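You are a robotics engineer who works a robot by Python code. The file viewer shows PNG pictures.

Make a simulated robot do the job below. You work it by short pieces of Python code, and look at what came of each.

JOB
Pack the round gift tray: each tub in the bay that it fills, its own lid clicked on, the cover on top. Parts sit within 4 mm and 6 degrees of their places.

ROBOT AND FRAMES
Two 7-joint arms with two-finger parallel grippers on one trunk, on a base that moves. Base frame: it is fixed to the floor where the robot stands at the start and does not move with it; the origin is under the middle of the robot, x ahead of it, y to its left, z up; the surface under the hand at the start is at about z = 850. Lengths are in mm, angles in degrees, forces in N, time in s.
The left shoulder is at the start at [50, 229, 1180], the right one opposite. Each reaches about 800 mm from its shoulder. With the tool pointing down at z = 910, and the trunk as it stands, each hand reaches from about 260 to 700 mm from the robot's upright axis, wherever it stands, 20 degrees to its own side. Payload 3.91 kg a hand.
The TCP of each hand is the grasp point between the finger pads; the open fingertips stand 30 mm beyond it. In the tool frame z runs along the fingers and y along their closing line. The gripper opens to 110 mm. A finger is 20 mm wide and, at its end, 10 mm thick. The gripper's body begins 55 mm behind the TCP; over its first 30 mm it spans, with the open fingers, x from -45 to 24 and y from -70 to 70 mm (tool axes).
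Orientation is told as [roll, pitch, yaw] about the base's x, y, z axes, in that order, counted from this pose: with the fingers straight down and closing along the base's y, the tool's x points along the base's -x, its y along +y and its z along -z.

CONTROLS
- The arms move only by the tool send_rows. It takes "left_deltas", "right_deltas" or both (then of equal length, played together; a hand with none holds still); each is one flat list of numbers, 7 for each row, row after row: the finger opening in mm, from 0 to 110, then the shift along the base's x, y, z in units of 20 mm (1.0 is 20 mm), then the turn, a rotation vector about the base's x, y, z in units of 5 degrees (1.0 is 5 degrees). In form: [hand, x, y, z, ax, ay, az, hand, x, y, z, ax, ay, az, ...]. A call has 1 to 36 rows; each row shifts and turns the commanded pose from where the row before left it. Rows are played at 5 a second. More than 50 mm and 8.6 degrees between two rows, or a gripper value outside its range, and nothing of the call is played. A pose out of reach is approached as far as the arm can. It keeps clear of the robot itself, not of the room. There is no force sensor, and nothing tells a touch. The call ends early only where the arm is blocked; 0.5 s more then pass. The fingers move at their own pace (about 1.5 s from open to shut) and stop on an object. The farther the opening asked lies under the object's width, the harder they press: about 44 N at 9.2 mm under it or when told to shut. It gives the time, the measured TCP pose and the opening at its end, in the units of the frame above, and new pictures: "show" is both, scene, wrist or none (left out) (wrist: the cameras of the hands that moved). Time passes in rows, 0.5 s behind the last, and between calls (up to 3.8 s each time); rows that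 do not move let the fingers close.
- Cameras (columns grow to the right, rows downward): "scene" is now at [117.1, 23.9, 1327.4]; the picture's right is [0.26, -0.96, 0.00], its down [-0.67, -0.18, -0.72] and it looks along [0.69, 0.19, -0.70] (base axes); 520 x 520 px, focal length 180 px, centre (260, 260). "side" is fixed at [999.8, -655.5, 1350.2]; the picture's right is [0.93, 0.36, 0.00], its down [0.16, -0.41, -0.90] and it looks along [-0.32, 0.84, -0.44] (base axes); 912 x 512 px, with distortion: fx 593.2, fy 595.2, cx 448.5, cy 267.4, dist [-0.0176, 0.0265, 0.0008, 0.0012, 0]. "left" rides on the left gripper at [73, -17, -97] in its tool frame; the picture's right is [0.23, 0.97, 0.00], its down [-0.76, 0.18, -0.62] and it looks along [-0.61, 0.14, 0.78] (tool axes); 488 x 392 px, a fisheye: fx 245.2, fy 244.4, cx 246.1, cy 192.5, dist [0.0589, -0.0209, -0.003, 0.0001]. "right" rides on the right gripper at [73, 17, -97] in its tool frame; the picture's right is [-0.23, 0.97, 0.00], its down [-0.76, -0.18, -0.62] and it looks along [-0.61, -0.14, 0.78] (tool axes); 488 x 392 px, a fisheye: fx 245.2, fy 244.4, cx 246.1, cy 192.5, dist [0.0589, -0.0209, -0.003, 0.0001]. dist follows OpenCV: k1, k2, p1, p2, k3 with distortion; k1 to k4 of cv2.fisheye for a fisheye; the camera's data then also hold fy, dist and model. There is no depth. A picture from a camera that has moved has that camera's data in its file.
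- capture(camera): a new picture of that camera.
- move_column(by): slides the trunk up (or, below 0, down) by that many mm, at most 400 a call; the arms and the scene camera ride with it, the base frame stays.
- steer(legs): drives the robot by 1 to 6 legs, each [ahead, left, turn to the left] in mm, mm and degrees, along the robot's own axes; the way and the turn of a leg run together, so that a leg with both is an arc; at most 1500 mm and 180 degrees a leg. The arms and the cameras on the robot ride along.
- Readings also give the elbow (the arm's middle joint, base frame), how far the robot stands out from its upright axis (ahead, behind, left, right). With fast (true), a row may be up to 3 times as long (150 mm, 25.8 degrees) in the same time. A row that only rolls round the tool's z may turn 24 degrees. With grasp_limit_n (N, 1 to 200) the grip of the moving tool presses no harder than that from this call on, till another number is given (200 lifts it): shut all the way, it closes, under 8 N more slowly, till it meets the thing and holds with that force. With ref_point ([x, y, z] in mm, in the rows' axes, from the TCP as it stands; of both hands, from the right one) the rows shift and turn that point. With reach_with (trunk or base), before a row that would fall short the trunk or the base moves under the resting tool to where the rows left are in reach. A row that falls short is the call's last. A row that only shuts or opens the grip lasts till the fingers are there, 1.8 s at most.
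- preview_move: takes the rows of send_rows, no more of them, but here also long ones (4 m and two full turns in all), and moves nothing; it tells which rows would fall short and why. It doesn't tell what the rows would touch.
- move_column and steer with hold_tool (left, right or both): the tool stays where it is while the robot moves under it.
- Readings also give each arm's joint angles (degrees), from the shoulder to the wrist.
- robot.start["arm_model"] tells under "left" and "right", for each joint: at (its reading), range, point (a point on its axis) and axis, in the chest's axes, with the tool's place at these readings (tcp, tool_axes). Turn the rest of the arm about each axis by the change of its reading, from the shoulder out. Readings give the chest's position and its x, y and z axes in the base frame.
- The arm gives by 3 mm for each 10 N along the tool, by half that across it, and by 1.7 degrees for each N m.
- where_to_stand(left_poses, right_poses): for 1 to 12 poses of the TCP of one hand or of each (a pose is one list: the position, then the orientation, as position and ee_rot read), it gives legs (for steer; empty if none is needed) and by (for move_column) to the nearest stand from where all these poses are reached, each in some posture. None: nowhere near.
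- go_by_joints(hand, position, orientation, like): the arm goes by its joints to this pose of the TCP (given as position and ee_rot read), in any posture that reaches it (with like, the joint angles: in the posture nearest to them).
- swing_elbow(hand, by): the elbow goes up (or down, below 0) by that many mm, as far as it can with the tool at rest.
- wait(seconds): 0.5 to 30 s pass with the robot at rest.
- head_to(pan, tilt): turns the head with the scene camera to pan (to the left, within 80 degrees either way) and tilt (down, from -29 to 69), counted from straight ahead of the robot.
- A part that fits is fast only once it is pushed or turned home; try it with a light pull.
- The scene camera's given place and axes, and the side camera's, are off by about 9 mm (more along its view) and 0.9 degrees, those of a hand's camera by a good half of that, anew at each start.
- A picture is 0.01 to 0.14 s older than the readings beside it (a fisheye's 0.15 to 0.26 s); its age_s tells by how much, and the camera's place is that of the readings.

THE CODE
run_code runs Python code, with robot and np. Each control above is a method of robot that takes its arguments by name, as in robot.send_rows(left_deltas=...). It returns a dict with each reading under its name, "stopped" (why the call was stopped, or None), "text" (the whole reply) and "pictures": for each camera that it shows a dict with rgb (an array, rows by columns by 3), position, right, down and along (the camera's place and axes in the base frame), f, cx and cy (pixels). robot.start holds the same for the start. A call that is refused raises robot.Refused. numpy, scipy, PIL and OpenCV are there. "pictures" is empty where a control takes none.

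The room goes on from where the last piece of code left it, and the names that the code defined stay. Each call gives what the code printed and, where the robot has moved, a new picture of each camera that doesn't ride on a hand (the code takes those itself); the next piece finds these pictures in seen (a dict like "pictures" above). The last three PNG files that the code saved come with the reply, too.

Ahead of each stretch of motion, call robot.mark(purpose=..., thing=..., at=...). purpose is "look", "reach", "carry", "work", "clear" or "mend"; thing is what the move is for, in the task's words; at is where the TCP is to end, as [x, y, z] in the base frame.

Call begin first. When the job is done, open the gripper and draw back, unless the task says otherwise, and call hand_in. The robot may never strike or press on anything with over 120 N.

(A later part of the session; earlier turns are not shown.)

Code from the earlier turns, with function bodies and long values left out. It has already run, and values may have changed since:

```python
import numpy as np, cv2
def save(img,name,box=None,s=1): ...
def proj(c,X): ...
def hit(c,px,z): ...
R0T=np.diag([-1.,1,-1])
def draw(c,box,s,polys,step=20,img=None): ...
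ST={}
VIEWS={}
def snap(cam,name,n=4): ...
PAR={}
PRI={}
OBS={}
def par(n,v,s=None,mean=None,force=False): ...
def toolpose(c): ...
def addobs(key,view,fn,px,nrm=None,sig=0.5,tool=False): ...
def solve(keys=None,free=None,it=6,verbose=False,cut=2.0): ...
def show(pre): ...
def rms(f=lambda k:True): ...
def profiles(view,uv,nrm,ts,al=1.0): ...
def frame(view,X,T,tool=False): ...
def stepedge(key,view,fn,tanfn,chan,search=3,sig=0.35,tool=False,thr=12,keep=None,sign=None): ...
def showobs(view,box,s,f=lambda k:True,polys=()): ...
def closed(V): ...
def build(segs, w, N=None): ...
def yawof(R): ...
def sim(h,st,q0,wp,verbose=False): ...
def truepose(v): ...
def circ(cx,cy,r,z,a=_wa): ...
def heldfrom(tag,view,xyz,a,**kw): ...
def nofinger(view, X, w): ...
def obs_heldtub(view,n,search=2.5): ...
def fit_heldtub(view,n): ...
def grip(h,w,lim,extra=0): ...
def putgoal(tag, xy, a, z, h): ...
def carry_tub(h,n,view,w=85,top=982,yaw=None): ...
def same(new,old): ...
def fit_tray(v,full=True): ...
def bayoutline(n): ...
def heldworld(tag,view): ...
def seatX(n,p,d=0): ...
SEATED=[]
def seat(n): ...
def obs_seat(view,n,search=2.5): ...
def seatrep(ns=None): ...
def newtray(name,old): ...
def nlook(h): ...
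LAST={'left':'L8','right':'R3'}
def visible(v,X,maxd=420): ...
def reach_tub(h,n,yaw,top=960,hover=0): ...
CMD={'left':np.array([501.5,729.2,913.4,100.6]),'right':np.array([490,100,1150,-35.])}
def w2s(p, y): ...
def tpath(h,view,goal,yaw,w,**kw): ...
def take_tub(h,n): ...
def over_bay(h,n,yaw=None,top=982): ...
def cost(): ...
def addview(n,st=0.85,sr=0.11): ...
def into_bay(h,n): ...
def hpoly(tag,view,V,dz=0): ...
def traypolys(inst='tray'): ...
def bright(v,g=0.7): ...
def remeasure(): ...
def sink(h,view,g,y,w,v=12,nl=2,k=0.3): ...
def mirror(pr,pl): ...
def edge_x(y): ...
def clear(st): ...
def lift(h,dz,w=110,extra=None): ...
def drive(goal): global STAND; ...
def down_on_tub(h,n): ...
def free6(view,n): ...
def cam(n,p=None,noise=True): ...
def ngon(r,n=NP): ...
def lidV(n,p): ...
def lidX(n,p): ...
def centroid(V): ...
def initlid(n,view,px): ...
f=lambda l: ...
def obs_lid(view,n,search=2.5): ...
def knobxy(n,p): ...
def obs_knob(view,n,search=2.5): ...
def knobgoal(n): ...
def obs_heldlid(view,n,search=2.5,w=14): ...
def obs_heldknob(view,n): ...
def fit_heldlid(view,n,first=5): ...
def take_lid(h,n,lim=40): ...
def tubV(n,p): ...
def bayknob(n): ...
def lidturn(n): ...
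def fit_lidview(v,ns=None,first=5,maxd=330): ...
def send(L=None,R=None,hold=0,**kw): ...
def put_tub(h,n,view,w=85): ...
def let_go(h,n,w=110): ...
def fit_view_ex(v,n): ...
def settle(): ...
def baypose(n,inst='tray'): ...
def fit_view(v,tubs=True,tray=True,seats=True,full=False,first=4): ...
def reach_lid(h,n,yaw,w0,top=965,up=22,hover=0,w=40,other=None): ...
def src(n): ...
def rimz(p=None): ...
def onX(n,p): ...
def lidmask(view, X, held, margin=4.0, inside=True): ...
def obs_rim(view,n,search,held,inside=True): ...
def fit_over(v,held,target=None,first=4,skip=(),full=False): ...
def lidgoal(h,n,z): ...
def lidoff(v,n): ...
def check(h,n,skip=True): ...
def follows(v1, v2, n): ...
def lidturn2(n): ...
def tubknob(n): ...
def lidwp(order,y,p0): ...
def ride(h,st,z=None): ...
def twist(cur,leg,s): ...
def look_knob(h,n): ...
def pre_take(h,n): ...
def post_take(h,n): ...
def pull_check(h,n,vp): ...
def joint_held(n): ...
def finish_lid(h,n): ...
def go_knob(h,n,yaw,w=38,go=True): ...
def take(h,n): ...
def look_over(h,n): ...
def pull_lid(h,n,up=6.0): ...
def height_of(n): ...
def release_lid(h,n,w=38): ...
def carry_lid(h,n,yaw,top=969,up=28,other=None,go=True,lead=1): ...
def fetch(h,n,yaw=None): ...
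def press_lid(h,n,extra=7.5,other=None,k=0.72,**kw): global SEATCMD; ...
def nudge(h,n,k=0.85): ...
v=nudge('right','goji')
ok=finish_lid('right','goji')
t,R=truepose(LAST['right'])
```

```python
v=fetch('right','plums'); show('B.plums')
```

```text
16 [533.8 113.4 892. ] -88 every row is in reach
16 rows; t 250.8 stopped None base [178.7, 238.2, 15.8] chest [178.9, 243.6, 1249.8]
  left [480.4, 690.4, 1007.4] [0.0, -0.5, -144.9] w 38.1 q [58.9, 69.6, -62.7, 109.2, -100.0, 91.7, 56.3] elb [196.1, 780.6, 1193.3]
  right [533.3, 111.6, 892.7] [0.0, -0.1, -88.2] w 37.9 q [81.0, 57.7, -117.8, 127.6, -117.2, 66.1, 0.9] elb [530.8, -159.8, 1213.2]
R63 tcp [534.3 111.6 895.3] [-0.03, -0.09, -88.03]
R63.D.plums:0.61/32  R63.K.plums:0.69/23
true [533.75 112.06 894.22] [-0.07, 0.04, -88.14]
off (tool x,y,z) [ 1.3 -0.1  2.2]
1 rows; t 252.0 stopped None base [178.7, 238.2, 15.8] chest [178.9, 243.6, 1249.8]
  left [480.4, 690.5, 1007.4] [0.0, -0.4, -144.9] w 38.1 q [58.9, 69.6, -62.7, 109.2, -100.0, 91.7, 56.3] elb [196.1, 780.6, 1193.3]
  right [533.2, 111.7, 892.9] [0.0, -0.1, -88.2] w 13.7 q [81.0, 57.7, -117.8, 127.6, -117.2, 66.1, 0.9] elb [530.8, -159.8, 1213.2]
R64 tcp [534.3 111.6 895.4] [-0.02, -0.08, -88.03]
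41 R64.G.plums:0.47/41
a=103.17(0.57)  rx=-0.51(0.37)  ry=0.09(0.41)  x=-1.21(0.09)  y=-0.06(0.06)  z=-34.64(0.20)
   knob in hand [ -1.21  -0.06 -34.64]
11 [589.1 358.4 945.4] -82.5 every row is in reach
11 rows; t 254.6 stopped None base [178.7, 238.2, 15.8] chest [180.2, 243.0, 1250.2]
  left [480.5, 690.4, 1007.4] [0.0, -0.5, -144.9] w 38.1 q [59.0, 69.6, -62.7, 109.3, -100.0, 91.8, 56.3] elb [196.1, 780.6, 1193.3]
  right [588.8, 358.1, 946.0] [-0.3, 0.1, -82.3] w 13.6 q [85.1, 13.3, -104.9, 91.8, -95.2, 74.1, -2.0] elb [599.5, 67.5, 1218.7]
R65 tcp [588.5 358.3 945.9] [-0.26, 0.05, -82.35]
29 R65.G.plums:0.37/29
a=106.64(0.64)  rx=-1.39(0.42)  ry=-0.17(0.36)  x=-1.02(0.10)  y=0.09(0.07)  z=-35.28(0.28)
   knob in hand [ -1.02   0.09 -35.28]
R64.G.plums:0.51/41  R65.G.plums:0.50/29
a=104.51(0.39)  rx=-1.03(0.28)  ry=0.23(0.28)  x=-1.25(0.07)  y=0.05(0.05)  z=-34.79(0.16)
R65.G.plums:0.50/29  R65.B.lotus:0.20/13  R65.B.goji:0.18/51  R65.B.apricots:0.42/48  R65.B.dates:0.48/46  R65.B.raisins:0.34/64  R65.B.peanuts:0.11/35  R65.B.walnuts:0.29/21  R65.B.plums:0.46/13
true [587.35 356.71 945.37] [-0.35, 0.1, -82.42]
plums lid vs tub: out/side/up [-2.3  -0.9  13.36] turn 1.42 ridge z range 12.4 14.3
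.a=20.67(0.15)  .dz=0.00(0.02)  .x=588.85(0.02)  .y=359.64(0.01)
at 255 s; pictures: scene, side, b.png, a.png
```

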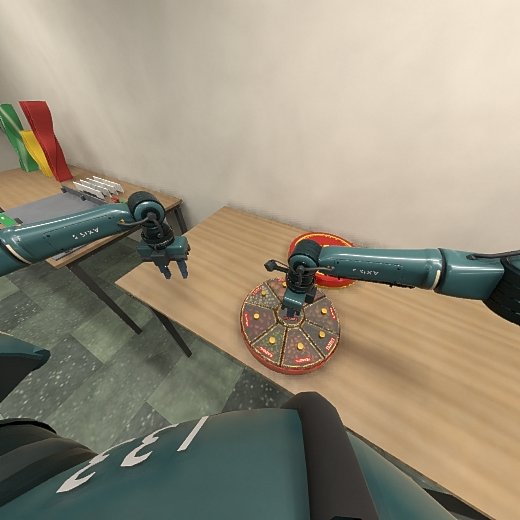

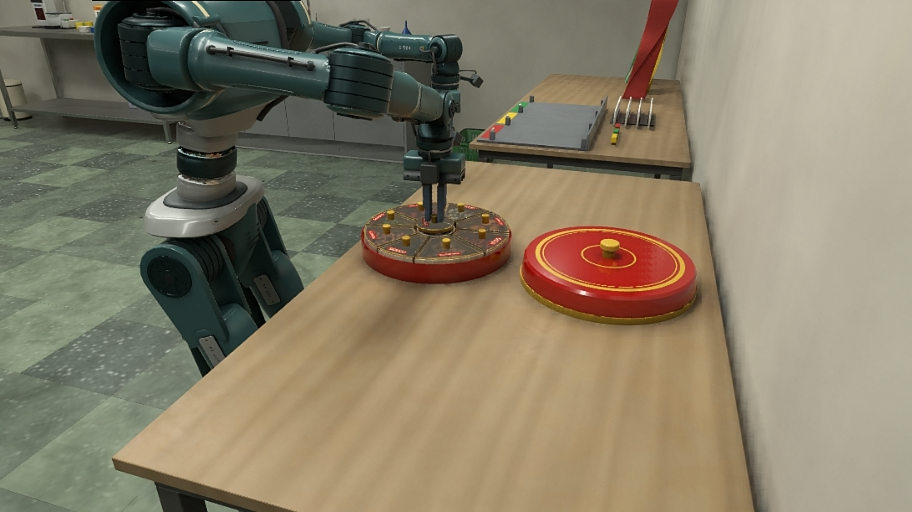

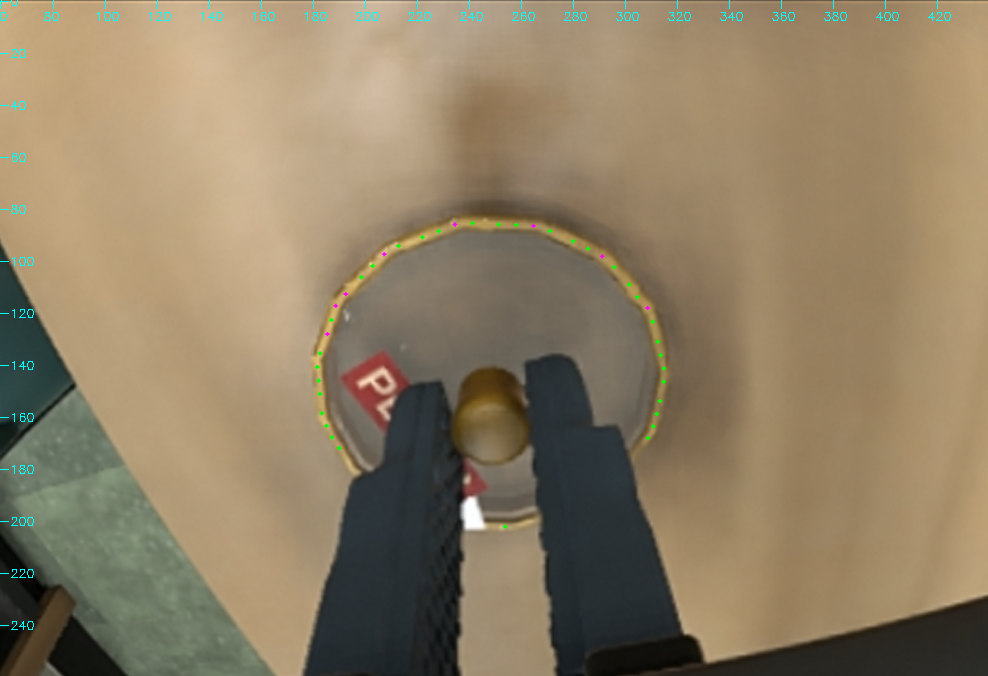

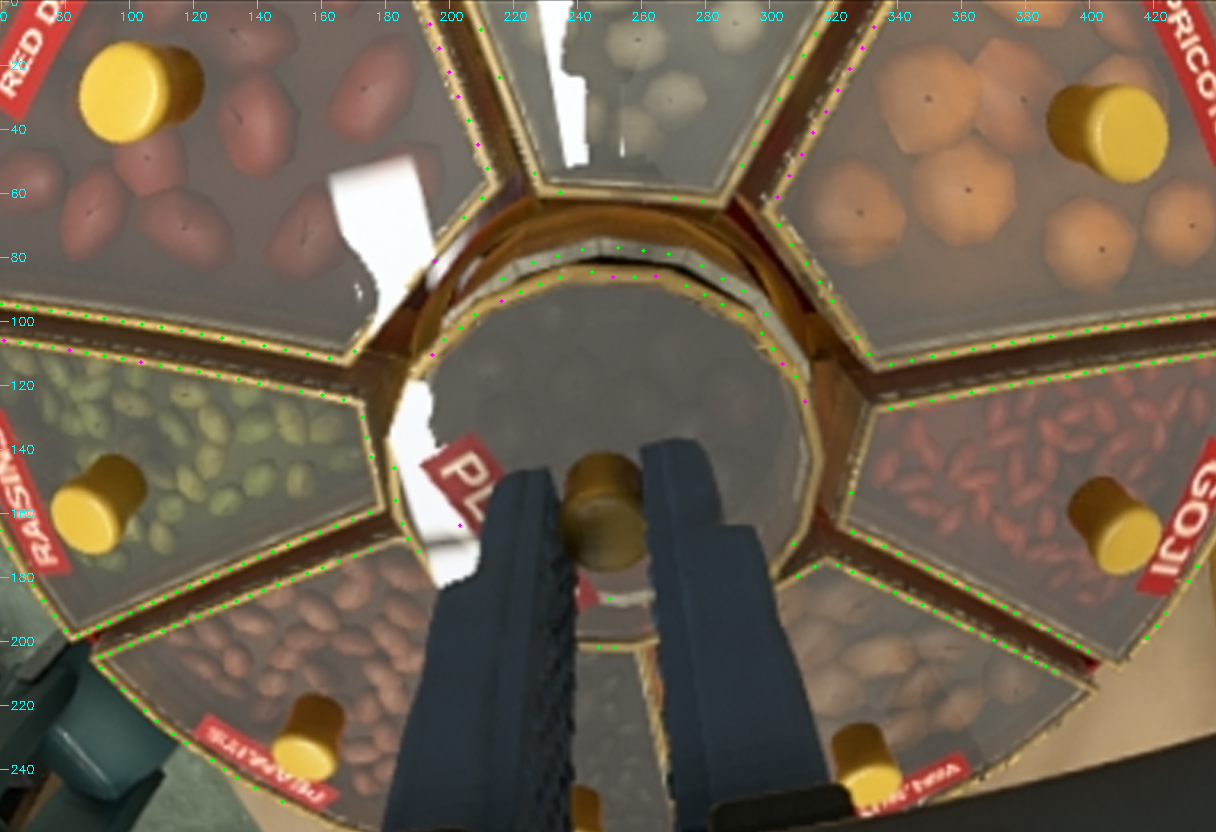

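```python
def polar(v,cx,cy,z,r0=30,r1=44):
    c=cam(v); A=np.radians(np.arange(0,360,0.25)); rr=np.arange(r0,r1,0.1)
    X=np.stack([cx+rr[:,None]*np.cos(A),cy+rr[:,None]*np.sin(A),np.full((len(rr),len(A)),z)],-1).reshape(-1,3)
    uv=proj(c,X).reshape(len(rr),len(A),2).astype(np.float32)
    im=cv2.remap(c['rgb'],uv[...,0],uv[...,1],cv2.INTER_CUBIC)[::-1].copy()
    for a in range(0,360,15): cv2.line(im,(a*4,0),(a*4,8),(0,255,255),1); cv2.putText(im,str(a),(a*4+2,18),0,0.35,(0,255,255),1)
    return im
zl=PAR['zt']+PAR['hlid']; p,a=heldworld('Dplums','R65')
ims=[polar('R43',533.8,113.4,zl),polar('R63',PAR['D.plums.x'],PAR['D.plums.y'],zl),polar('R65',p[0],p[1],p[2]),polar('R62',PAR['B.plums.x'],PAR['B.plums.y'],rimz()),polar('R48',PAR['B.plums.x'],PAR['B.plums.y'],rimz()),polar('R34',PAR['B.plums.x'],PAR['B.plums.y'],rimz())]
save(np.vstack(ims),'a.png'); show('D.plums'); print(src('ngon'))
```

```text
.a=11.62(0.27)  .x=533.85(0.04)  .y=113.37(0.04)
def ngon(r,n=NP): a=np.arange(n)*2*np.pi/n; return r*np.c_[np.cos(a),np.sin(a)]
at 255 s; pictures: a.png
```

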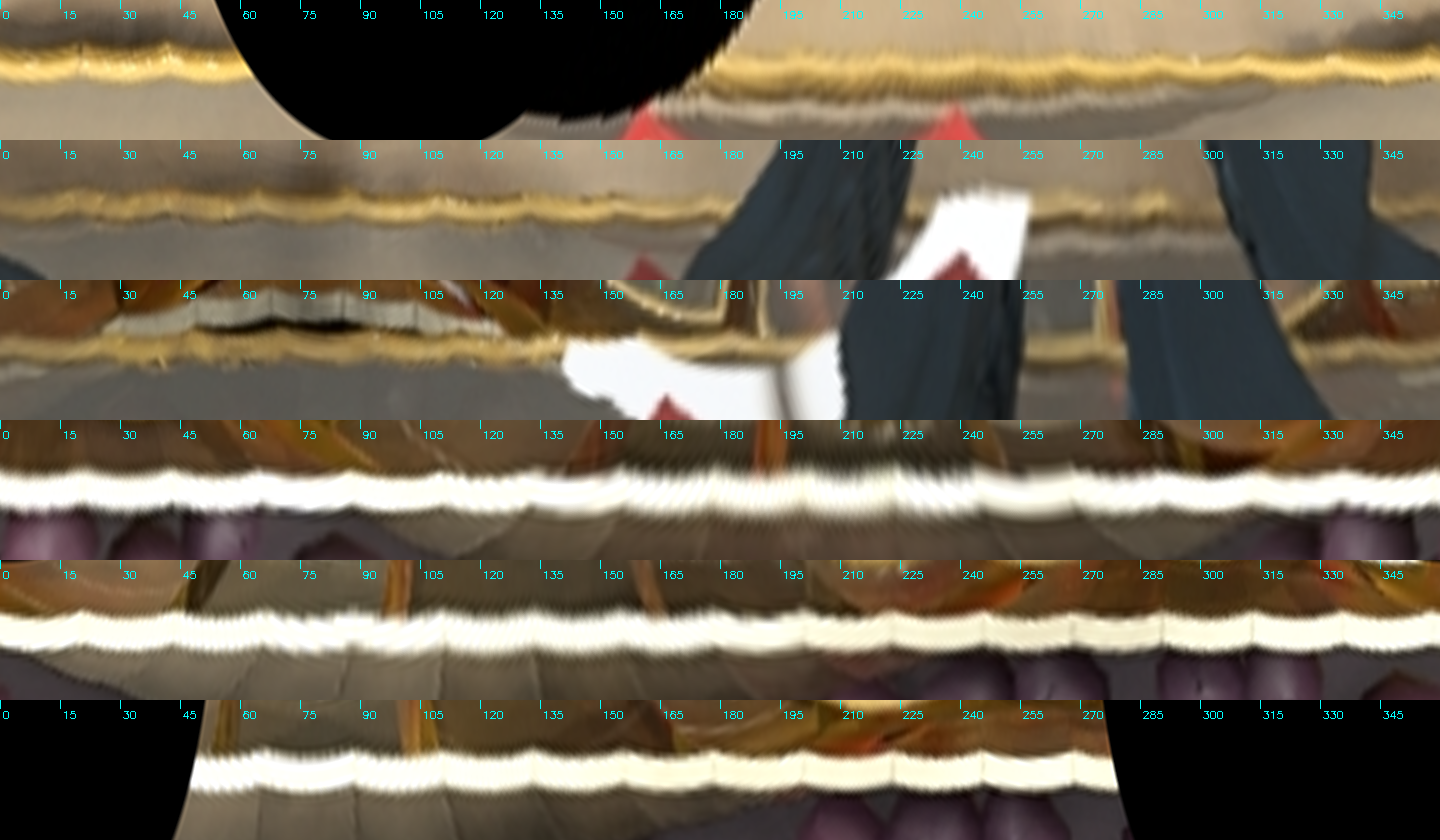

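```python
n='plums'
for k in [k for k in OBS if k.endswith('.G.plums') or k.endswith('.D.plums')]: del OBS[k]
PAR['H.Dplums.a']=107.5; PRI['H.Dplums.a']=(107.5,0.5); PAR['H.Dplums.rx']=PAR['H.Dplums.ry']=0
PRI['H.Dplums.rx']=PRI['H.Dplums.ry']=(0,0.4)
for s in (3,2):
    for v in ('R64','R65'): obs_heldlid(v,n,s)
    joint_held(n)
d=lidoff('R65',n); save(showobs('R65',(160,50,340,220),6),'a.png')
```

```text
R64.G.plums:0.20/42  R65.G.plums:0.42/29
a=107.80(0.32)  rx=-0.63(0.22)  ry=0.02(0.21)  x=-1.12(0.06)  y=-0.01(0.04)  z=-34.93(0.14)
R64.G.plums:0.19/42  R65.G.plums:0.43/29
a=107.79(0.32)  rx=-0.65(0.22)  ry=0.02(0.21)  x=-1.10(0.06)  y=-0.02(0.04)  z=-34.95(0.14)
plums lid vs tub: out/side/up [-2.4  -1.03 13.2 ] turn 4.7 ridge z range 12.5 13.9
at 255 s; pictures: a.png
```

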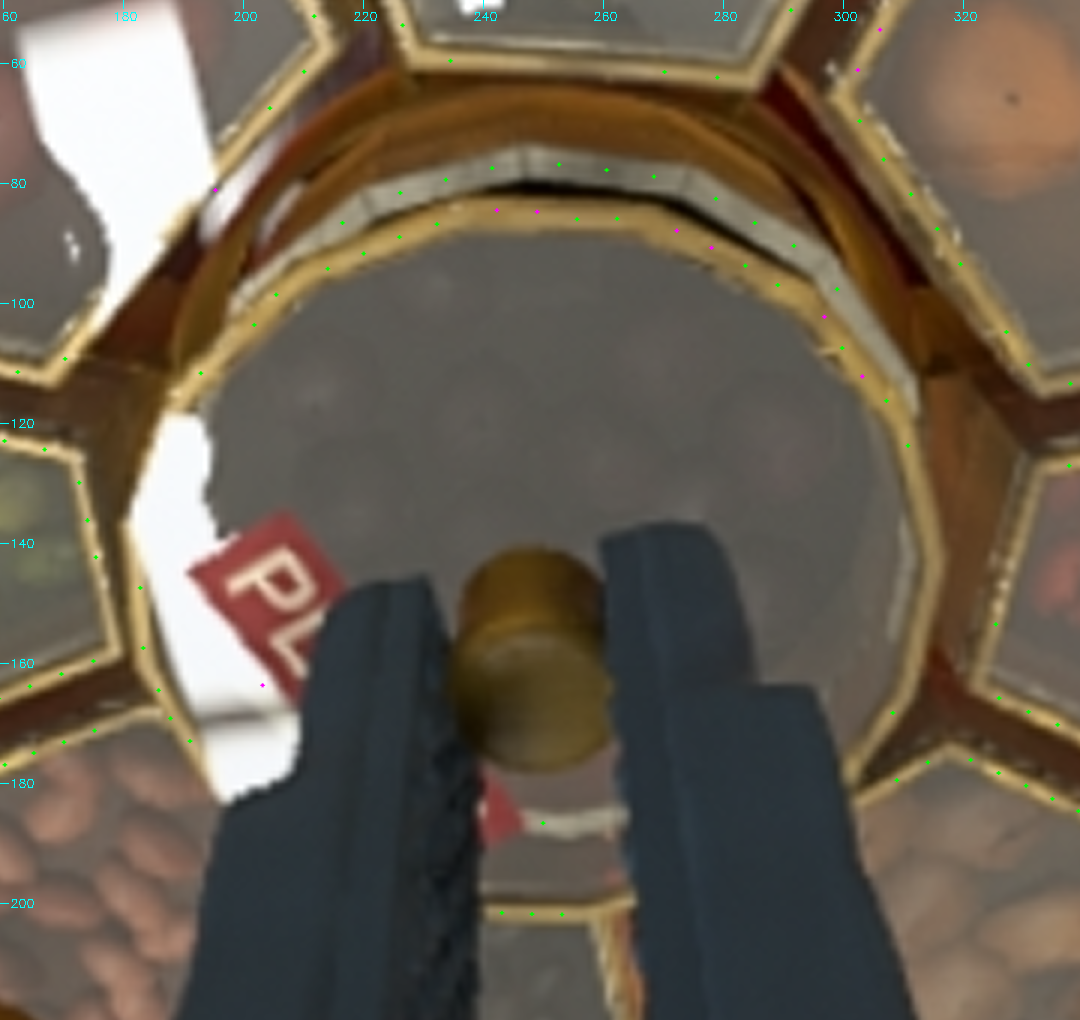

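```python
ok=finish_lid('right','plums'); print(ok); show('B.plums')
```

```text
shift [  1.13   1.32 -10.9 ] -4.7
5 rows; t 256.3 stopped None base [178.7, 238.2, 15.7] chest [179.1, 242.3, 1251.2]
  left [479.5, 689.4, 1008.9] [0.0, -0.4, -144.9] w 38.1 q [59.0, 69.6, -62.7, 109.3, -100.0, 91.7, 56.3] elb [196.1, 780.6, 1193.3]
  right [588.8, 359.2, 933.8] [-0.1, 0.1, -87.1] w 13.6 q [83.8, 12.7, -105.4, 90.3, -96.3, 73.3, 2.3] elb [597.9, 71.4, 1213.7]
cmd [590.9 359.8 928.3 -87.1] reads [588.8, 359.3, 933.8]
R66 tcp [589.1 359.7 936. ] [-0.15, 0.05, -87.12]
28 R66.G.plums:0.11/28
a=107.74(0.37)  rx=-0.10(0.29)  ry=0.04(0.25)  x=-1.02(0.08)  y=-0.04(0.07)  z=-34.90(0.21)
   knob in hand [ -1.02  -0.04 -34.9 ]
R66.G.plums:0.11/28  R66.B.lotus:0.24/14  R66.B.goji:0.18/55  R66.B.apricots:0.39/48  R66.B.dates:0.48/52  R66.B.raisins:0.31/65  R66.B.peanuts:0.13/31  R66.B.walnuts:0.30/16
true [588.23 358.77 934.63] [-0.19, 0.07, -87.19]
plums lid vs tub: out/side/up [-0.71  0.45  2.51] turn -0.12 ridge z range 2.3 2.7
3 rows; t 257.8 stopped None base [178.7, 238.2, 15.8] chest [178.8, 242.2, 1250.1]
  left [482.7, 689.3, 1007.6] [0.0, -0.4, -144.9] w 38.1 q [59.1, 69.6, -62.6, 109.3, -99.9, 91.8, 56.3] elb [196.1, 780.6, 1193.3]
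  right [590.2, 357.3, 940.5] [-0.2, 0.0, -87.0] w 13.6 q [84.5, 13.2, -104.9, 91.1, -95.7, 74.0, 2.3] elb [599.3, 66.2, 1217.0]
cmd [590.9 359.8 941.8 -87.1] reads [590.3, 357.3, 940.5]
R67 tcp [590.7 358.1 942. ] [-0.26, 0.06, -87.0]
25 R67.G.plums:0.15/25
a=107.68(0.40)  rx=-0.17(0.30)  ry=0.12(0.28)  x=-1.06(0.10)  y=0.05(0.10)  z=-34.76(0.25)
   knob in hand [ -1.06   0.05 -34.76]
R67.G.plums:0.15/25  R67.B.lotus:0.19/14  R67.B.goji:0.20/57  R67.B.apricots:0.39/49  R67.B.dates:0.39/52  R67.B.raisins:0.29/65  R67.B.peanuts:0.12/32  R67.B.walnuts:0.22/20
true [588.94 357.81 940.99] [-0.33, 0.05, -87.07]
plums lid vs tub: out/side/up [-0.37 -0.66  9.  ] turn -0.06 ridge z range 8.7 9.3
plums: 2449 px; shift if left behind 5.3 px; best share -0.1 (0 = tub rose with the lid); err at 0 0.7, at 1 4.3
centre by [-0.1  0.9]
3 rows; t 259.4 stopped None base [178.7, 238.2, 15.8] chest [178.7, 242.1, 1250.2]
  left [482.6, 689.2, 1007.3] [0.0, -0.5, -144.9] w 38.1 q [59.0, 69.6, -62.7, 109.3, -100.0, 91.8, 56.3] elb [196.1, 780.6, 1193.3]
  right [591.0, 359.3, 934.6] [-0.3, 0.0, -87.1] w 37.6 q [83.8, 12.8, -105.2, 90.4, -96.1, 73.5, 2.2] elb [597.6, 72.8, 1215.2]
R68 tcp [590.1 358.4 936.4] [-0.34, 0.08, -87.07]
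R68.B.lotus:0.21/15  R68.B.goji:0.29/50  R68.B.apricots:0.36/47  R68.B.seeds:0.14/4  R68.B.dates:0.39/50  R68.B.raisins:0.30/64  R68.B.peanuts:0.13/27  R68.B.walnuts:0.24/15
true [589.15 358.88 935.19] [-0.38, 0.02, -87.14]
R68.B.plums:0.20/23
 hseat 4.69
True
.a=20.30(0.80)  .dz=-0.01(0.05)  .x=588.13(0.11)  .y=360.05(0.07)
at 259 s; pictures: scene, side, b.png, a.png
```

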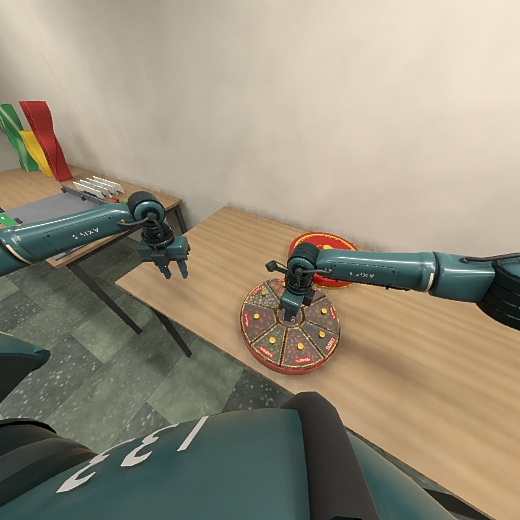

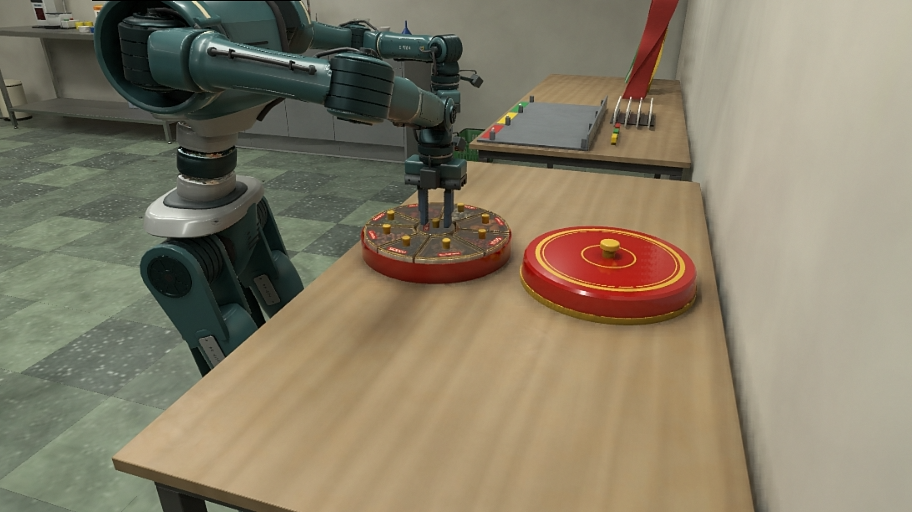

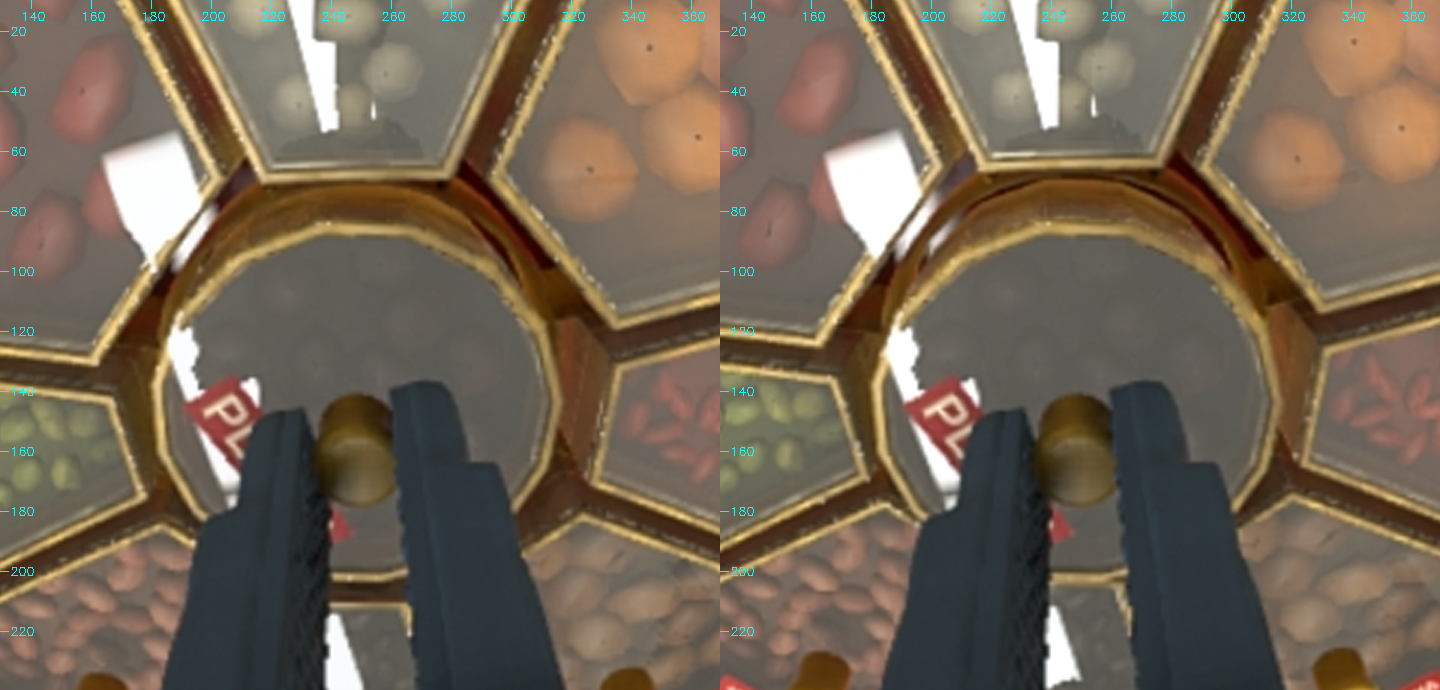

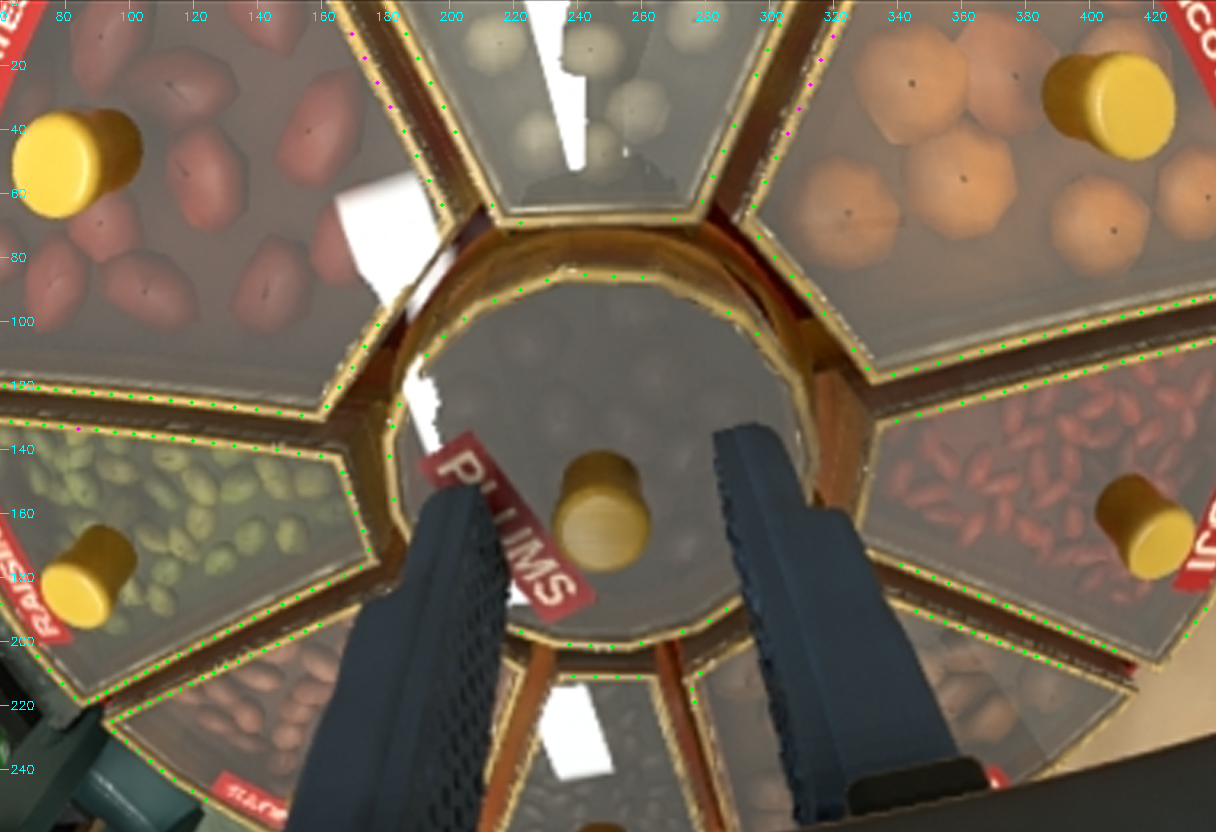

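```python
ks=[k for k in OBS if '.B.' in k and k[0] in 'RL']
late=[k for k in ks if not OBS[k]['tool']]
for n in SEATED: PRI[f'B.{n}.dz']=(0,3)
PRI['hon']=(PAR['hon'],0.01)
solve(keys=late,free=lambda q:q[:2]=='B.',cut=2.5,it=4)
for n in SEATED: print(n,'dz',round(PAR[f'B.{n}.dz'],2),'views',len([k for k in late if k.endswith('.'+n)]),end='; ')
print(); seatrep(); print('plums',PAR['B.plums.x']-PAR['tray.x'],PAR['B.plums.y']-PAR['tray.y'])
for n in SEATED: PRI[f'B.{n}.dz']=(0,0.05); PAR[f'B.{n}.dz']=0
PRI['hon']=(2.3,2.0); solve(keys=late,free=lambda q:q[:2]=='B.',cut=2.5,it=2)
# raisins: did lid and tub slide as one?
def shift(v1,v2,box):
    hp=lambda im:(im-cv2.GaussianBlur(im,(0,0),4)); a=hp(VIEWS[v1]['rgb'].astype(np.float32)); b=hp(VIEWS[v2]['rgb'].astype(np.float32))
    x0,y0,x1,y1=box; A=a[y0:y1,x0:x1]; best=(-9,)
    for dx in np.arange(5,14,0.2):
        for dy in np.arange(-3,4,0.2):
            B=cv2.getRectSubPix(b,(x1-x0,y1-y0),((x0+x1-1)/2+dx,(y0+y1-1)/2+dy)); s=(A*B).sum()/np.sqrt((A*A).sum()*(B*B).sum())
            if s>best[0]: best=(s,dx,dy)
    return np.round(best,2)
print('label',shift('R28','R30',(225,88,255,112)),'raisins',shift('R28','R30',(258,78,274,112)))
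```

```text
lotus dz 0.17 views 11; goji dz -0.22 views 5; apricots dz -0.13 views 20; seeds dz -0.15 views 8; dates dz -0.12 views 19; raisins dz 0.12 views 27; peanuts dz 0.08 views 23; walnuts dz 0.04 views 16; plums dz -0.23 views 1; 
  lotus: out -0.7 side 0.1 turn -0.0;  goji: out 1.1 side 0.5 turn 0.1;  apricots: out 0.6 side 1.0 turn 0.6;  seeds: out -0.6 side 0.6 turn -0.4;  dates: out 0.3 side -1.3 turn -0.6;  raisins: out -0.9 side -1.7 turn -0.4;  peanuts: out -2.3 side -0.5 turn -0.3;  walnuts: out 0.1 side 0.3 turn -0.6; hseat 4.69
plums -0.5707790795688652 -0.06778206314288582
label [ 0.99 10.2  -0.2 ] raisins [ 0.94  9.8  -0.2 ]
at 259 s; pictures: none, as the robot has not moved
```

```python
c=snap('side','S5'); c['stand']=1
print([v for v in VIEWS if v[0] in 'SC'])
save(draw(cam('S5'),(505,210,715,335),6,[],step=20),'a.png')
save(np.hstack([draw(cam('R62'),(300,0,488,330),3,[],step=20),draw(cam('L50'),(320,0,488,330),3,[],step=20)]),'b.png')
save(draw(cam('S5'),(585,228,635,268),20,[],step=5),'c.png')
```

```text
['S0', 'C0', 'S1', 'C1', 'S2', 'S3', 'S4', 'S5']
at 259 s; pictures: a.png, b.png, c.png
```

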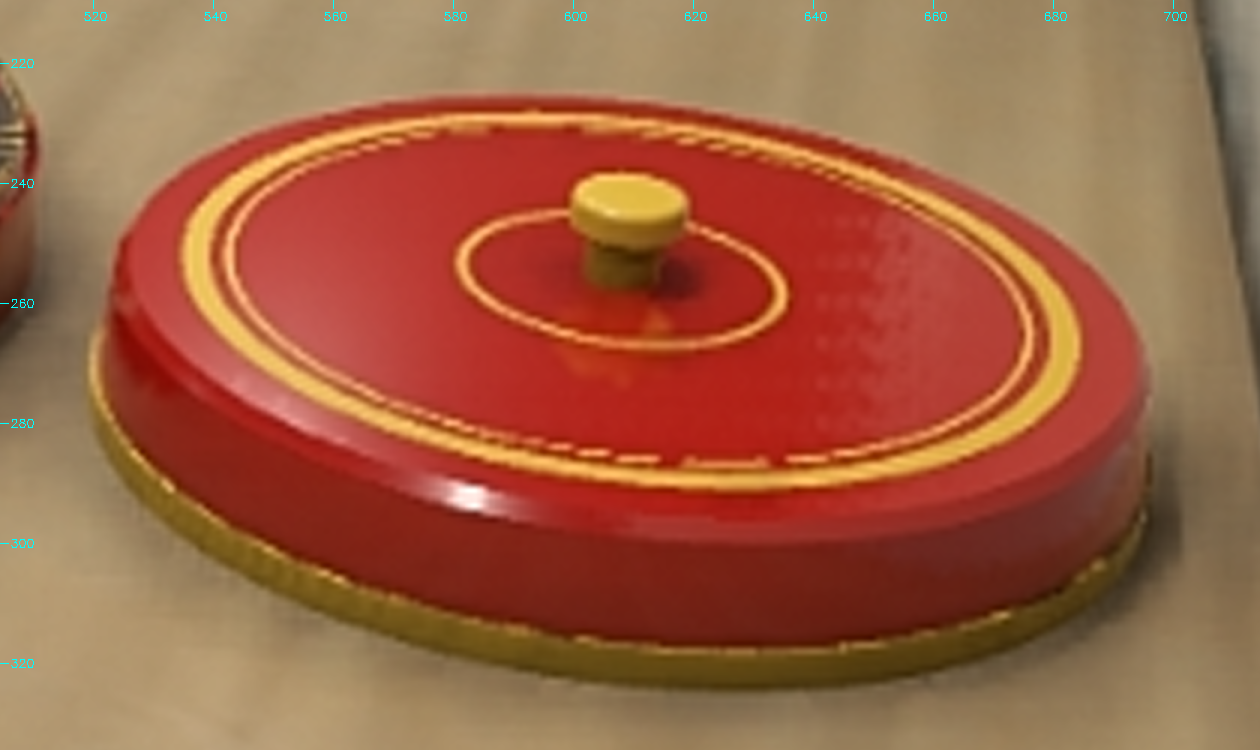

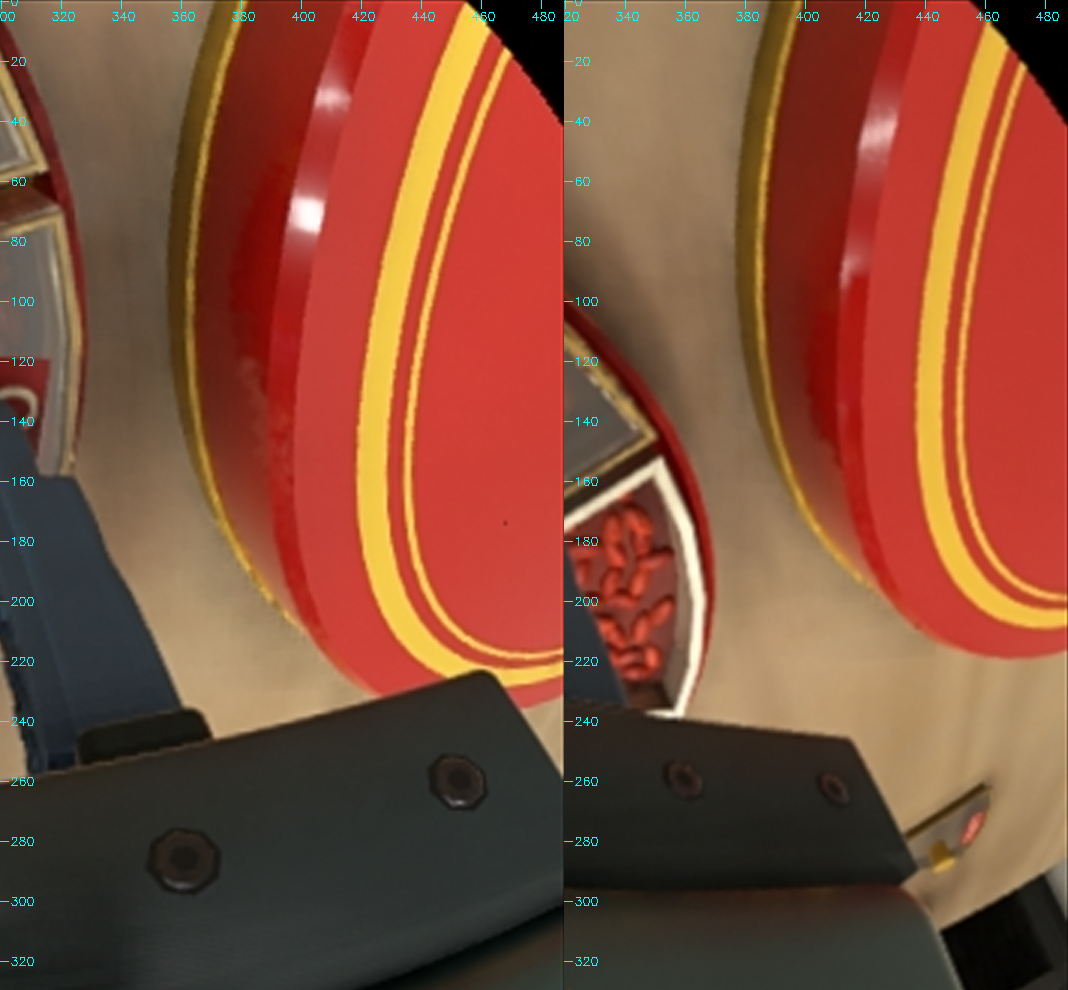

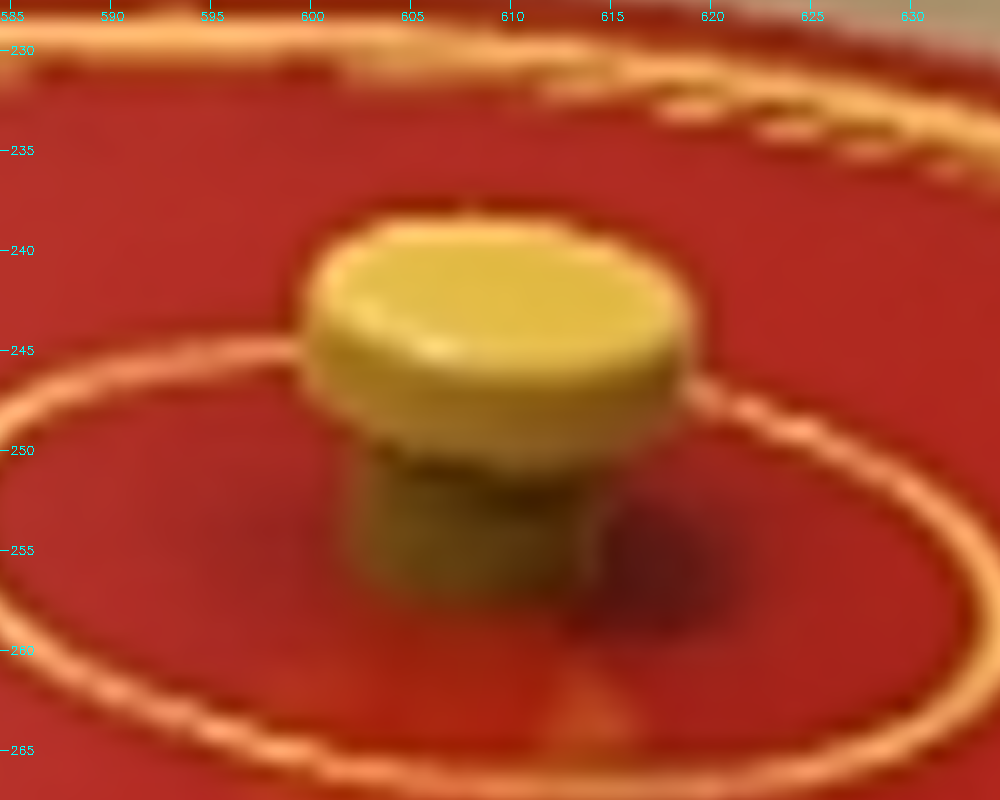

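```python
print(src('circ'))
c=cam('S5')
for z in (890,895,900):
    q=hit(c,(608,256),z); print(z,q.round(1),'wide ring',np.linalg.norm(hit(c,(625,289.5),z)-q).round(1),np.linalg.norm(hit(c,(537,254),z)-q).round(1),np.linalg.norm(hit(c,(682,267),z)-q).round(1),'thin',np.linalg.norm(hit(c,(543,254),z)-q).round(1),'inner',np.linalg.norm(hit(c,(581.5,254),z)-q).round(1),
     'hand',np.linalg.norm(hit(cam('R62'),(424,150),z)-q).round(1),np.linalg.norm(hit(cam('R62'),(436,150),z)-q).round(1))
P=np.array([hit(c,u,PAR['zt']) for u in [(520,277),(535,297),(560,311),(600,322),(630,324),(660,321),(685,311),(695,299)]]+[hit(cam('R62'),u,PAR['zt']) for u in [(370,0),(358,50),(355,90),(357,130),(367,168)]])
A=np.c_[2*P[:,:2],np.ones(len(P))]; s=np.linalg.lstsq(A,(P[:,:2]**2).sum(1),rcond=None)[0]; r=np.sqrt(s[2]+s[0]**2+s[1]**2); print(s[:2],r,(np.linalg.norm(P[:,:2]-s[:2],axis=1)-r).round(1))
```

```text
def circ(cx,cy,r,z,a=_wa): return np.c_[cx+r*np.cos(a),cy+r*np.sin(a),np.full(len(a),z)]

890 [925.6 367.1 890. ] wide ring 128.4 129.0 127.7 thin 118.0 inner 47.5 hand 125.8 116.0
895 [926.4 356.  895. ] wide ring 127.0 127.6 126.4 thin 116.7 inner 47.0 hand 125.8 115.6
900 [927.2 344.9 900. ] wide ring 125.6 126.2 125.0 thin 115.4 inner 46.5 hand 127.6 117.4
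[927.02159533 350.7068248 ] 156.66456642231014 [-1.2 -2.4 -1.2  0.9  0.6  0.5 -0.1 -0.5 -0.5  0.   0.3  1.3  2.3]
at 259 s; pictures: none, as the robot has not moved
```

```python
for k,v_,s in (('C.x',926.5,20),('C.y',355,20),('C.h',44,10),('C.r1',126.5,10),('C.r2',116.3,10),('C.r3',47,10),('C.rb',156.5,10),('C.rg',156,10),('C.hg',8,5)): par(k,v_,s,force=True)
_ca=np.radians(np.arange(0,360,2.)); _ct=np.c_[-np.sin(_ca),np.cos(_ca),np.zeros(len(_ca))]
def yellow(key,view,fn,width,search,tool=False,keep=None,sig=0.4):
    # centre line of a yellow ring on red
    X=fn(PAR); T=_ct
    if tool: t_,R_=toolpose(VIEWS[view]); X=X@R_.T+t_; T=T@R0T@R_.T
    c,uv,nrm,ok=frame(view,X,T,tool)
    if keep is not None: ok&=keep
    Nw=np.cross(T,[0,0,1.]); wpx=np.abs(((proj(c,X+Nw*width/2)-proj(c,X-Nw*width/2))*nrm).sum(1))
    if not ok.any(): OBS.pop(key,None); return 0
    ts=np.arange(-30,30.01,0.25); PR=profiles(view,np.clip(uv,-50,2000),nrm,ts); res=[]; idx=[]
    for i in np.where(ok)[0]:
        g=PR[i,:,1]; red=PR[i,:,0]; w=max(wpx[i],1.0); k=np.exp(-0.5*(np.arange(-40,41)*0.25/(0.35*w+0.3))**2); gs=np.convolve(g,k/k.sum(),'same')
        m=np.abs(ts)<=search; j=np.where(m)[0][gs[m].argmax()]
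        if abs(ts[j])>=search-0.2 or red[j]<120 or PR[i,j,2]>0.8*g[j]: continue
        hw=int((w/2+1.6)/0.25); a,b=j-hw,j+hw
        if a<0 or b>=len(ts): continue
        base=max(g[a],g[b]); pk=g[a:b+1].max()
        if pk-base<30 or min(red[a],red[b])<1.5*base: continue
        q=np.clip(g[a:b+1]-base-0.25*(pk-base),0,0.5*(pk-base)); res.append(uv[i]+nrm[i]*(ts[a:b+1]@q/q.sum())); idx.append(i)
    if len(idx)<4: OBS.pop(key,None); return 0
    idx=np.array(idx); addobs(key,view,lambda p:fn(p)[idx],res,nrm[idx],sig,tool); OBS[key]['w']=min(1,40/len(idx))**0.5; return len(idx)
RW={'r1':8,'r2':2,'r3':2}
def obs_cover(v,s,inst='C'):
    for r in RW:
        fn=lambda p,r=r:circ(p[inst+'.x'],p[inst+'.y'],p['C.'+r],p['zt']+p['C.h']+(p[inst+'.z'] if inst!='C' else 0),_ca)
        keep=None
        if VIEWS[v]['cam'] in('left','right'): t,R=truepose(v); keep=nofinger(v,(fn(PAR)-t)@R,VIEWS[v].get('w',14))
        yellow(f'{v}.{inst}.{r}',v,fn,RW[r],min(s,2.5) if (r=='r2' or v[0]=='S') else s,keep=keep)
def obs_coverfoot(v,s):
    c=cam(v); fn=lambda p:circ(p['C.x'],p['C.y'],p['C.rb'],p['zt'],_ca); X=fn(PAR); N=np.c_[np.cos(_ca),np.sin(_ca)]; D=c['position'][:2]-X[:,:2]
    keep=(N*D).sum(1)/np.linalg.norm(D,axis=1)>0.35
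    if v[0] in 'LR': t,R=truepose(v); keep&=nofinger(v,(X-t)@R,40)
    return stepedge(f'{v}.C.foot',v,fn,lambda p:_ct,(0,0,1),s,sig=0.5,thr=6,keep=keep)
CV=['S5','R62','R57','L50','R24','R54','R23']
for s in (5,3,2):
    for v in CV: obs_cover(v,s); obs_coverfoot(v,s)
    ks=[k for k in OBS if '.C.' in k]; solve(keys=ks,free=lambda q:q[:2]=='C.',cut=3)
rms(lambda k:k in ks); show('C.')
save(showobs('S5',(505,210,715,335),6),'a.png'); save(showobs('R62',(300,0,488,300),3.4),'b.png')
```

```text
S5.C.r1:0.27/148  S5.C.r2:1.04/83  S5.C.r3:0.45/158  S5.C.foot:0.43/61  R62.C.r1:0.25/35  R62.C.r2:0.17/36  R62.C.foot:0.15/19  R57.C.r1:0.36/41  R57.C.r2:0.27/43  R57.C.foot:0.14/20  L50.C.r1:0.16/52  L50.C.r2:0.19/49  L50.C.foot:0.16/22  R24.C.r1:0.25/17  R24.C.foot:0.64/7  R54.C.foot:0.58/29  R24.C.r2:0.20/10
h=46.54(0.05)  hg=8.00(0.00)  r1=126.27(0.06)  r2=116.21(0.06)  r3=46.17(0.12)  rb=156.21(0.07)  rg=156.00(0.00)  x=926.41(0.06)  y=348.14(0.05)
at 259 s; pictures: a.png, b.png
```

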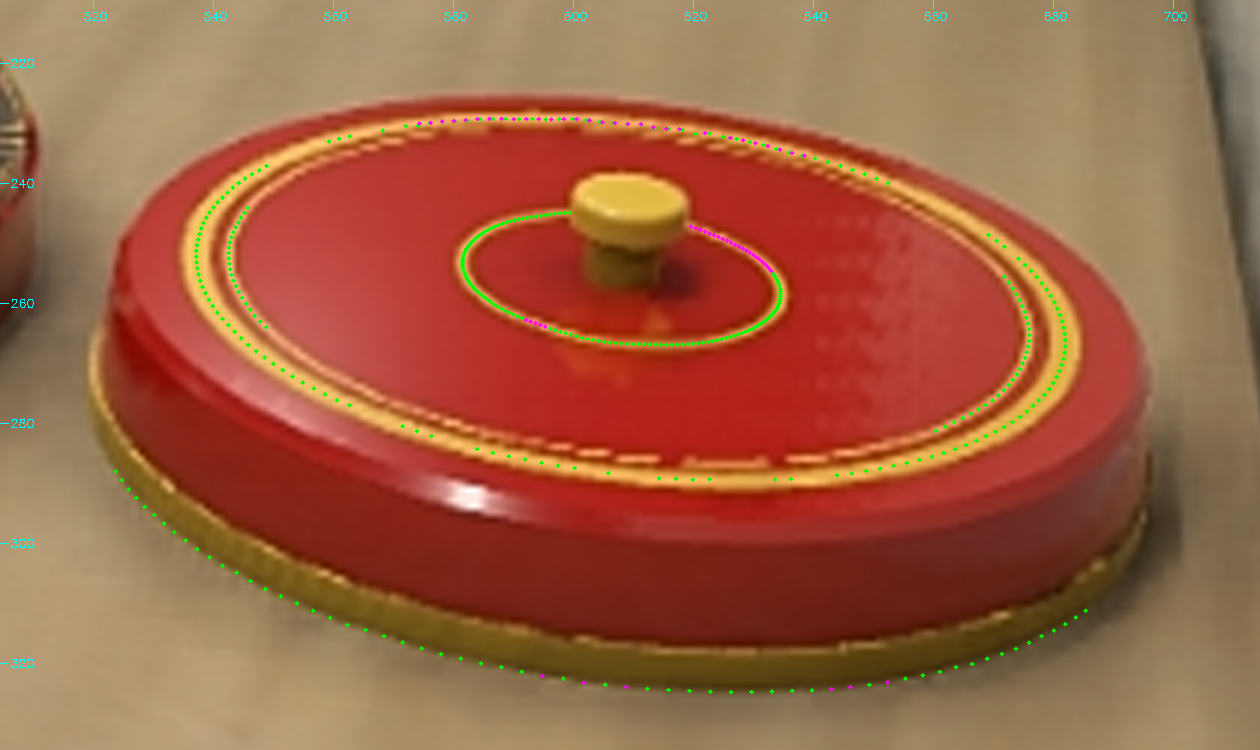

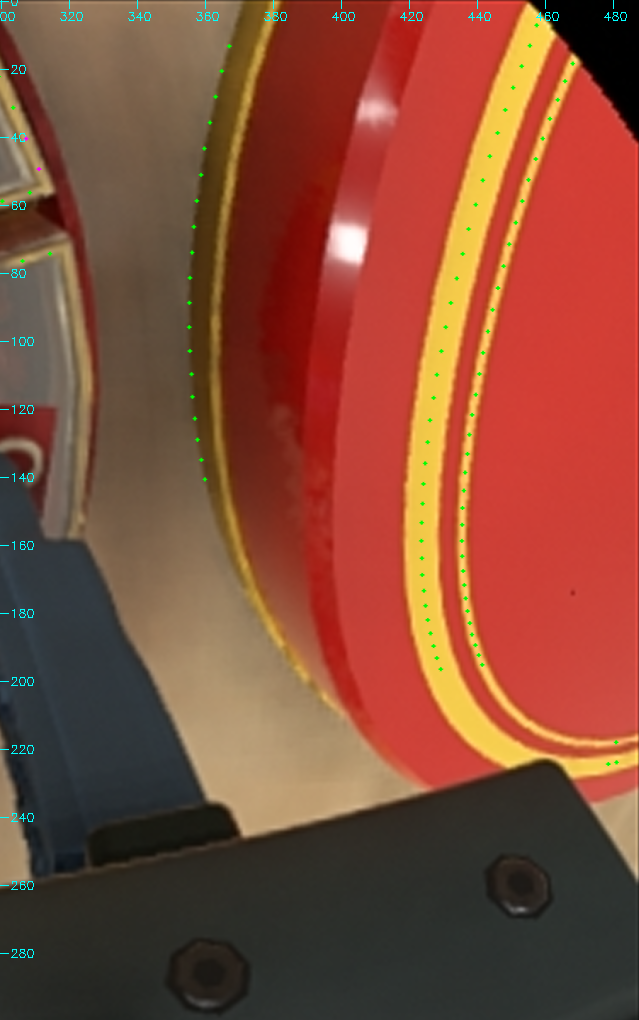

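```python
c=cam('S5'); cx,cy=PAR['C.x'],PAR['C.y']; zt=PAR['zt']+PAR['C.h']
polys=[(closed(circ(cx,cy,17,zt+25,_ca)),(0,255,255)),(closed(circ(cx,cy,17,zt+15,_ca)),(0,255,0)),(closed(circ(cx,cy,10.5,zt,_ca)),(255,0,255))]
save(draw(c,(585,228,635,268),20,polys,step=5),'a.png')
qR=ST['right_joint angles']; qL=ST['left_joint angles']; cur=np.array(ST['robot x, y, heading']); print(cur,ST['stands out'],edge_x(np.array([300,360,420])))
for st in [(240,320,25,1250),(250,330,25,1250),(255,350,22,1250),(240,370,28,1250),(260,380,20,1250),(265,420,16,1250),(250,400,22,1250)]:
    p,y=ride('right',st,975)
    wp=[('start',p,y),('over',(cx,cy,975),y),('cover',(cx,cy,931),y),('up',(cx,cy,1010),y),('over tray',(588.7,360,1010),y),('on',(588.7,360,945),y)]
    o=sim('right',st,qR,wp,False)
    print(st,'clear',round(clear(np.array(st[:3],float))),'hand',p.round(0),round(y),'left',ride('left',st)[0].round(0),'q4',[round(x[1][3]) for x in o],'min',[round(x[2]) for x in o],'err',round(max(x[3] for x in o),1))
```

```text
[178.7 238.2  15.8] [503.0, 295.0, 581.0, 340.0] [428.22702703 425.30810811 422.38918919]
(240, 320, 25, 1250) clear 77 hand [627. 507. 975.] -78 left [ 465.  814. 1010.] q4 [91, 37, 30, 40, 126, 123] min [36, 35, 28, 31, 18, 18] err 0.0
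(250, 330, 25, 1250) clear 66 hand [637. 517. 975.] -78 left [ 475.  824. 1010.] q4 [91, 45, 40, 48, 129, 126] min [36, 37, 38, 33, 15, 15] err 0.0
(255, 350, 22, 1250) clear 68 hand [651. 516. 975.] -81 left [ 506.  831. 1010.] q4 [91, 45, 40, 47, 131, 127] min [36, 36, 38, 33, 13, 14] err 0.0
(240, 370, 28, 1250) clear 66 hand [617. 577. 975.] -75 left [ 439.  875. 1010.] q4 [91, 53, 49, 55, 136, 132] min [36, 38, 39, 34, 8, 8] err 0.0
(260, 380, 20, 1250) clear 67 hand [662. 532. 975.] -83 left [ 528.  852. 1010.] q4 [91, 49, 44, 51, 134, 130] min [36, 37, 38, 33, 10, 10] err 0.0
(265, 420, 16, 1250) clear 72 hand [677. 544. 975.] -87 left [ 565.  872. 1010.] q4 [91, 48, 44, 51, 137, 132] min [36, 37, 38, 33, 7, 8] err 0.0
(250, 400, 22, 1250) clear 71 hand [646. 566. 975.] -81 left [ 501.  881. 1010.] q4 [91, 50, 46, 53, 137, 133] min [36, 37, 39, 34, 7, 8] err 0.0
at 259 s; pictures: a.png
```

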